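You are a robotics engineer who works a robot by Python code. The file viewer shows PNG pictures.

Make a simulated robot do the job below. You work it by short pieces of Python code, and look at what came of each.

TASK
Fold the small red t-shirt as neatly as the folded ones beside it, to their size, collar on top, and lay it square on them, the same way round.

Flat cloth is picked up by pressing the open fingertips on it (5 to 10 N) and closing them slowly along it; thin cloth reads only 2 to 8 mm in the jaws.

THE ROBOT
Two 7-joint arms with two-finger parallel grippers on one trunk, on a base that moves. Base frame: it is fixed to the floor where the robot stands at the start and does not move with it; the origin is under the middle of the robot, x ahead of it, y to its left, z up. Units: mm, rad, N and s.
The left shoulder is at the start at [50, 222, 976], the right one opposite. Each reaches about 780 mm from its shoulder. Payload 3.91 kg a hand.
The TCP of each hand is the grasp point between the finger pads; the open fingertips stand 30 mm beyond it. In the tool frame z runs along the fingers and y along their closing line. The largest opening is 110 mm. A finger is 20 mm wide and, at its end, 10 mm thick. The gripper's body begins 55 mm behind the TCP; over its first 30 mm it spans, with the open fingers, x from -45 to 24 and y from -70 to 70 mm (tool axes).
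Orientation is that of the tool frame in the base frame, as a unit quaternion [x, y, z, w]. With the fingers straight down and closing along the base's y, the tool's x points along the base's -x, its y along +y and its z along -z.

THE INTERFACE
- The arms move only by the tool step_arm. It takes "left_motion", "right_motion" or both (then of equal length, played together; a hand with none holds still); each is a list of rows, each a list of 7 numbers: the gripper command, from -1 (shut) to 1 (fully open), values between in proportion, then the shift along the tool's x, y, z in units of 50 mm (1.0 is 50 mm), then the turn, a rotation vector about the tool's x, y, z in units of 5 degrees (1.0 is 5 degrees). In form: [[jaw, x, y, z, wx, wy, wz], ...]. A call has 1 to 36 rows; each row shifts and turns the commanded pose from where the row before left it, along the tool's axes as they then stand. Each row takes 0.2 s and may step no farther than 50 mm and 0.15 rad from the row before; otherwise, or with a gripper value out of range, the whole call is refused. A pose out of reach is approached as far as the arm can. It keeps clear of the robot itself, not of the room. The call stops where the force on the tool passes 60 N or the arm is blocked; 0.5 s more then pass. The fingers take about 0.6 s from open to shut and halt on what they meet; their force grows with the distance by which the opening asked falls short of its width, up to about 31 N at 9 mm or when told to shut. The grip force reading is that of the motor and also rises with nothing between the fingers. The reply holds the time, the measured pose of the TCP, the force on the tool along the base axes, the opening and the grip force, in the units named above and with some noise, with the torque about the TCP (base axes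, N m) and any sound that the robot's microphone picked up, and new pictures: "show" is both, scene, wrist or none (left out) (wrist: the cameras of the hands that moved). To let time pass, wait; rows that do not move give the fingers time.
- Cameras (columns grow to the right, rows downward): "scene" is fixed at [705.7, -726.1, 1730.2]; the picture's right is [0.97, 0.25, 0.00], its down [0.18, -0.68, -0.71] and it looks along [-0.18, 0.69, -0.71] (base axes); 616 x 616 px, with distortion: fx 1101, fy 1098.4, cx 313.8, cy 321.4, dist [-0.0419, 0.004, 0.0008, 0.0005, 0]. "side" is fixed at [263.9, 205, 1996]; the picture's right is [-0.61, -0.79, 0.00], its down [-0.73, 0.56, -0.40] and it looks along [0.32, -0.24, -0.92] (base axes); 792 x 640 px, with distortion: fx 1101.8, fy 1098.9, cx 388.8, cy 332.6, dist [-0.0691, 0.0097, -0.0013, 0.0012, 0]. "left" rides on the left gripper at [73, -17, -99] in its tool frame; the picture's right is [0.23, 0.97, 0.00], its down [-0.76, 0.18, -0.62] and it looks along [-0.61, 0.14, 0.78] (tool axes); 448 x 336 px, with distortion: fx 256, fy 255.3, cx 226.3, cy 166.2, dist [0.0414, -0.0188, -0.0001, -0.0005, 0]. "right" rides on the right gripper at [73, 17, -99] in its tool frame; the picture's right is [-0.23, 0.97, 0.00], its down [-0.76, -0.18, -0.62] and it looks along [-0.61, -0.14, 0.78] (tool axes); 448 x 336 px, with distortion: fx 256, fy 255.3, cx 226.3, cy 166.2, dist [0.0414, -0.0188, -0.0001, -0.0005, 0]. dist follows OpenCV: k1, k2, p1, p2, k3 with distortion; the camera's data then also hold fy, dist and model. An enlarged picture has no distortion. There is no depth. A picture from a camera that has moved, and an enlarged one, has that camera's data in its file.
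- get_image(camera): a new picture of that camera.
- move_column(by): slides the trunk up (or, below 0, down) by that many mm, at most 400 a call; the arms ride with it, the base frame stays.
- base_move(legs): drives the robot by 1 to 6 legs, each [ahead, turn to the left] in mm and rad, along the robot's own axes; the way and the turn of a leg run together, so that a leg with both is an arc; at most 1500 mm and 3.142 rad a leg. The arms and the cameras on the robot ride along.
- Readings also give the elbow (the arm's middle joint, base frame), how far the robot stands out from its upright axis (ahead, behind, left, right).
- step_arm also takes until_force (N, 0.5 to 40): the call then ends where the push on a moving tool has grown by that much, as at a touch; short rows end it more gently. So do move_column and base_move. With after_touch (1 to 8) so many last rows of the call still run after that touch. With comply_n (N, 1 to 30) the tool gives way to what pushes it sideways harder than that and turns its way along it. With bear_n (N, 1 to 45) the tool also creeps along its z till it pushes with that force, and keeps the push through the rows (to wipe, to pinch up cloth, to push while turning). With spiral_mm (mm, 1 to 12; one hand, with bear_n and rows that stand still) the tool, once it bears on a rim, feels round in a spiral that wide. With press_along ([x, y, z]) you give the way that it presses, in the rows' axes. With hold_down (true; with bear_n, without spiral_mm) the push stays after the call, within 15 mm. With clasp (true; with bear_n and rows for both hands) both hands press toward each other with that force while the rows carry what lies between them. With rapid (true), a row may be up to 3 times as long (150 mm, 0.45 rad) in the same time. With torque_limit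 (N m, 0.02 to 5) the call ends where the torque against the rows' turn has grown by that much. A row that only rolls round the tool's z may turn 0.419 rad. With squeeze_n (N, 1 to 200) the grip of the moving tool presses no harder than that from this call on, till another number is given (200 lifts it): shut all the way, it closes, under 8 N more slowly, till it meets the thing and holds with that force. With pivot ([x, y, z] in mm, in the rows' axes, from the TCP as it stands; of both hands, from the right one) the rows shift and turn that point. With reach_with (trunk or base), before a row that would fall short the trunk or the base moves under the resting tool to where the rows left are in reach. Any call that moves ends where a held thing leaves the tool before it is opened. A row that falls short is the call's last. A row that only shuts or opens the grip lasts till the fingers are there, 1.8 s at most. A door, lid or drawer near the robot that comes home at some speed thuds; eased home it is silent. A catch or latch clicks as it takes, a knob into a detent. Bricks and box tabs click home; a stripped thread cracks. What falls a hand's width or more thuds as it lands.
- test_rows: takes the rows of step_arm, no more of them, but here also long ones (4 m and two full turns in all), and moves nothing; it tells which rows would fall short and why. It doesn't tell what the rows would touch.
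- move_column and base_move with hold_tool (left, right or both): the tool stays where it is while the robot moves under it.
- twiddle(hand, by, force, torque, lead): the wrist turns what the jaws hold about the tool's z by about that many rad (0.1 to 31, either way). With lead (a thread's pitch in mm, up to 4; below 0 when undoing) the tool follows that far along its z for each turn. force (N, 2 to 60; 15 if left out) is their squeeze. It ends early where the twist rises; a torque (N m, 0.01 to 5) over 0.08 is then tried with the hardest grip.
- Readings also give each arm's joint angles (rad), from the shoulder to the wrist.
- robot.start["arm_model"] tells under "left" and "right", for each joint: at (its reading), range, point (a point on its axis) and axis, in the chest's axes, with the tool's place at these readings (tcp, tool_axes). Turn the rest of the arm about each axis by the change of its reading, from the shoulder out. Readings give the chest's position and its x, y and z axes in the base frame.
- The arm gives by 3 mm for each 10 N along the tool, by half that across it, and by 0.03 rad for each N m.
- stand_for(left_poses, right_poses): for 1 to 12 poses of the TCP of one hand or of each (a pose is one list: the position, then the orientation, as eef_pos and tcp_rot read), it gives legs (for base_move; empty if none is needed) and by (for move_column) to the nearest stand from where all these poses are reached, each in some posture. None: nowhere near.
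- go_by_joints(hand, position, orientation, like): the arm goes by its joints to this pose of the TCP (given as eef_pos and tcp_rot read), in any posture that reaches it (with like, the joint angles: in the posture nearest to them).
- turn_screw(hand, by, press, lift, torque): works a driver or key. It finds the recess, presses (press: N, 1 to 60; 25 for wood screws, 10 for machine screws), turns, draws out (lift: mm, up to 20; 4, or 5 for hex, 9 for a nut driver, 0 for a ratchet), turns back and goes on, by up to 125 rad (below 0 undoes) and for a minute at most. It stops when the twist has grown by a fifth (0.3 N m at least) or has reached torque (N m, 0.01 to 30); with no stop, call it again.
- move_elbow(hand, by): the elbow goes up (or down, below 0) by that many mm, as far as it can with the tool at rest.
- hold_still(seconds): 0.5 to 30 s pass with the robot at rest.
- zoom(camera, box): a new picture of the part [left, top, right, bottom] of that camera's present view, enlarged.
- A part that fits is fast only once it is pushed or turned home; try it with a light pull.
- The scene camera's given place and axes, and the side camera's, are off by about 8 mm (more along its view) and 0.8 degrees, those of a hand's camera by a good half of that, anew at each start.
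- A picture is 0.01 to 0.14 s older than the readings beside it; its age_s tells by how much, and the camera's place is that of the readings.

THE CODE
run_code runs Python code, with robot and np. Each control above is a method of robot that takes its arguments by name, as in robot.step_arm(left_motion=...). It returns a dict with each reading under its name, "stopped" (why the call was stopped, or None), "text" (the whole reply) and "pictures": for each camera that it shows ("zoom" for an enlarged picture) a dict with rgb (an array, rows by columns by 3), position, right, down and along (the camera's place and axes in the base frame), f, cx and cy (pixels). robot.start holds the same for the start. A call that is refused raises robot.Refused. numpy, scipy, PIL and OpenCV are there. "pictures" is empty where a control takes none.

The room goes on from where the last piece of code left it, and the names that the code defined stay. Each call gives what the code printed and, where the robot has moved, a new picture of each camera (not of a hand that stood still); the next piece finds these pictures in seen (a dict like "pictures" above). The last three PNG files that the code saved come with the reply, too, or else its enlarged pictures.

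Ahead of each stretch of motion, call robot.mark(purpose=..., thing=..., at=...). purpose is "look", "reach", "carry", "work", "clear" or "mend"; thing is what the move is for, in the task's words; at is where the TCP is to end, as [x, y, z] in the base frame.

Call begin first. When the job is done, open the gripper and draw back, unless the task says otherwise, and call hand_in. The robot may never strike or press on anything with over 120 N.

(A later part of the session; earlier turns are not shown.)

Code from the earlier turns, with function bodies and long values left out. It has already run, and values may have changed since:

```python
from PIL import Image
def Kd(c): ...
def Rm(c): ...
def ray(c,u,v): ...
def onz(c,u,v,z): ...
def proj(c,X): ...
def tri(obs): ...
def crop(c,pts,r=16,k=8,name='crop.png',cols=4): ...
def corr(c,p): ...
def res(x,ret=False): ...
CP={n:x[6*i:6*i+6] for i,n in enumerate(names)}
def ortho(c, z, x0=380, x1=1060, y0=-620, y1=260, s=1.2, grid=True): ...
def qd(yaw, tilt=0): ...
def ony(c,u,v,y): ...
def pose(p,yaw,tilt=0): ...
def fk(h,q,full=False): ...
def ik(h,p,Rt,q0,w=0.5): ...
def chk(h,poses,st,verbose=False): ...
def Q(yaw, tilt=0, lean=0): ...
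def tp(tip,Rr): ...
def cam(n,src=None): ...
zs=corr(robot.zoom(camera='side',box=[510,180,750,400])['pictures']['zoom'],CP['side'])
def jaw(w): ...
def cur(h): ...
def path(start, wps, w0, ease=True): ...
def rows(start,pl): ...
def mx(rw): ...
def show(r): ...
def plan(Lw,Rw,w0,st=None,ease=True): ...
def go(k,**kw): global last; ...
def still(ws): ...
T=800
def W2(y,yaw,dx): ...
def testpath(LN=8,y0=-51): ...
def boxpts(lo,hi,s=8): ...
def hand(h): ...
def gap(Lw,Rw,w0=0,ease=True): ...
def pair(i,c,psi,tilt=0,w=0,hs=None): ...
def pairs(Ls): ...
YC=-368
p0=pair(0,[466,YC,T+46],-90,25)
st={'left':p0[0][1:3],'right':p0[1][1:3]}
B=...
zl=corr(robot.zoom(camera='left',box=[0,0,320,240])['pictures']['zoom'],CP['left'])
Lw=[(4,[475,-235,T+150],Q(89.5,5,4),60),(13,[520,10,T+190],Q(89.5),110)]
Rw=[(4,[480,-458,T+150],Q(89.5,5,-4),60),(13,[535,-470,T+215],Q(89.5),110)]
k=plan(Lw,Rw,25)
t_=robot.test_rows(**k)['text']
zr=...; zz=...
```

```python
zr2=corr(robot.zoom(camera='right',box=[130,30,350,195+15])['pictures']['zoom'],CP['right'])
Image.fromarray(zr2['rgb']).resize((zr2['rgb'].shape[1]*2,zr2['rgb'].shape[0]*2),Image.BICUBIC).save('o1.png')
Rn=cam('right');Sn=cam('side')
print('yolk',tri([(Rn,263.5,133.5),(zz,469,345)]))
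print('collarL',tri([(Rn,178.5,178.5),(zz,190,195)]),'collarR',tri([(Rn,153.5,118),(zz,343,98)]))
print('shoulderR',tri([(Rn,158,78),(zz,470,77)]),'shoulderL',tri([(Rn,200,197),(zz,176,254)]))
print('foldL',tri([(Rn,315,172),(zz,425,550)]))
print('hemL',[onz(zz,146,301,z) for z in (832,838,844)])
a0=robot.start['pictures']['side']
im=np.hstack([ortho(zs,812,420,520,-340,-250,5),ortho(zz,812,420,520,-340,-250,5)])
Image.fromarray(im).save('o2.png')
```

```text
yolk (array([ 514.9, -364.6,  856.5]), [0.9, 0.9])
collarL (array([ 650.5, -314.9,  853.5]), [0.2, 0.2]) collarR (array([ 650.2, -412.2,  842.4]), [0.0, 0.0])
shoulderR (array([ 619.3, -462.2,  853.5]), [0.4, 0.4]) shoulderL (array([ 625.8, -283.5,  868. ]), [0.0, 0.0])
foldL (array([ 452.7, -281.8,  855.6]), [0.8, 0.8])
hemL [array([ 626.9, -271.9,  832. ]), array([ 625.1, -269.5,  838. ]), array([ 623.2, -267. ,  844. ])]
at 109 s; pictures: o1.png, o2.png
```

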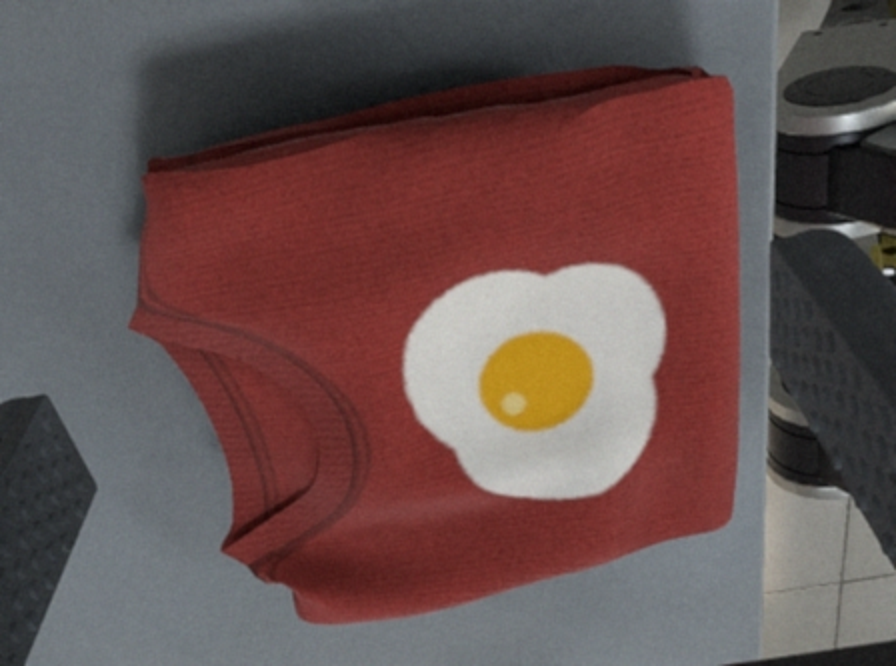

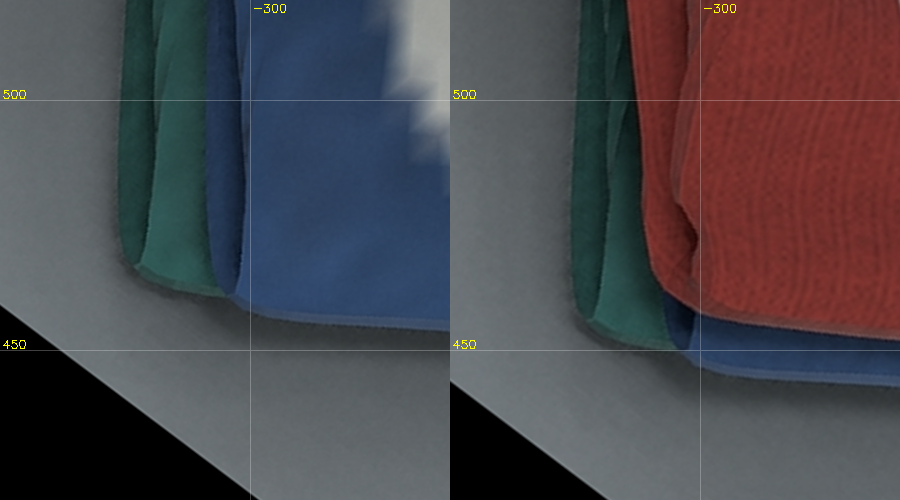

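Request:
hand_in()

```text
Handed in.
```

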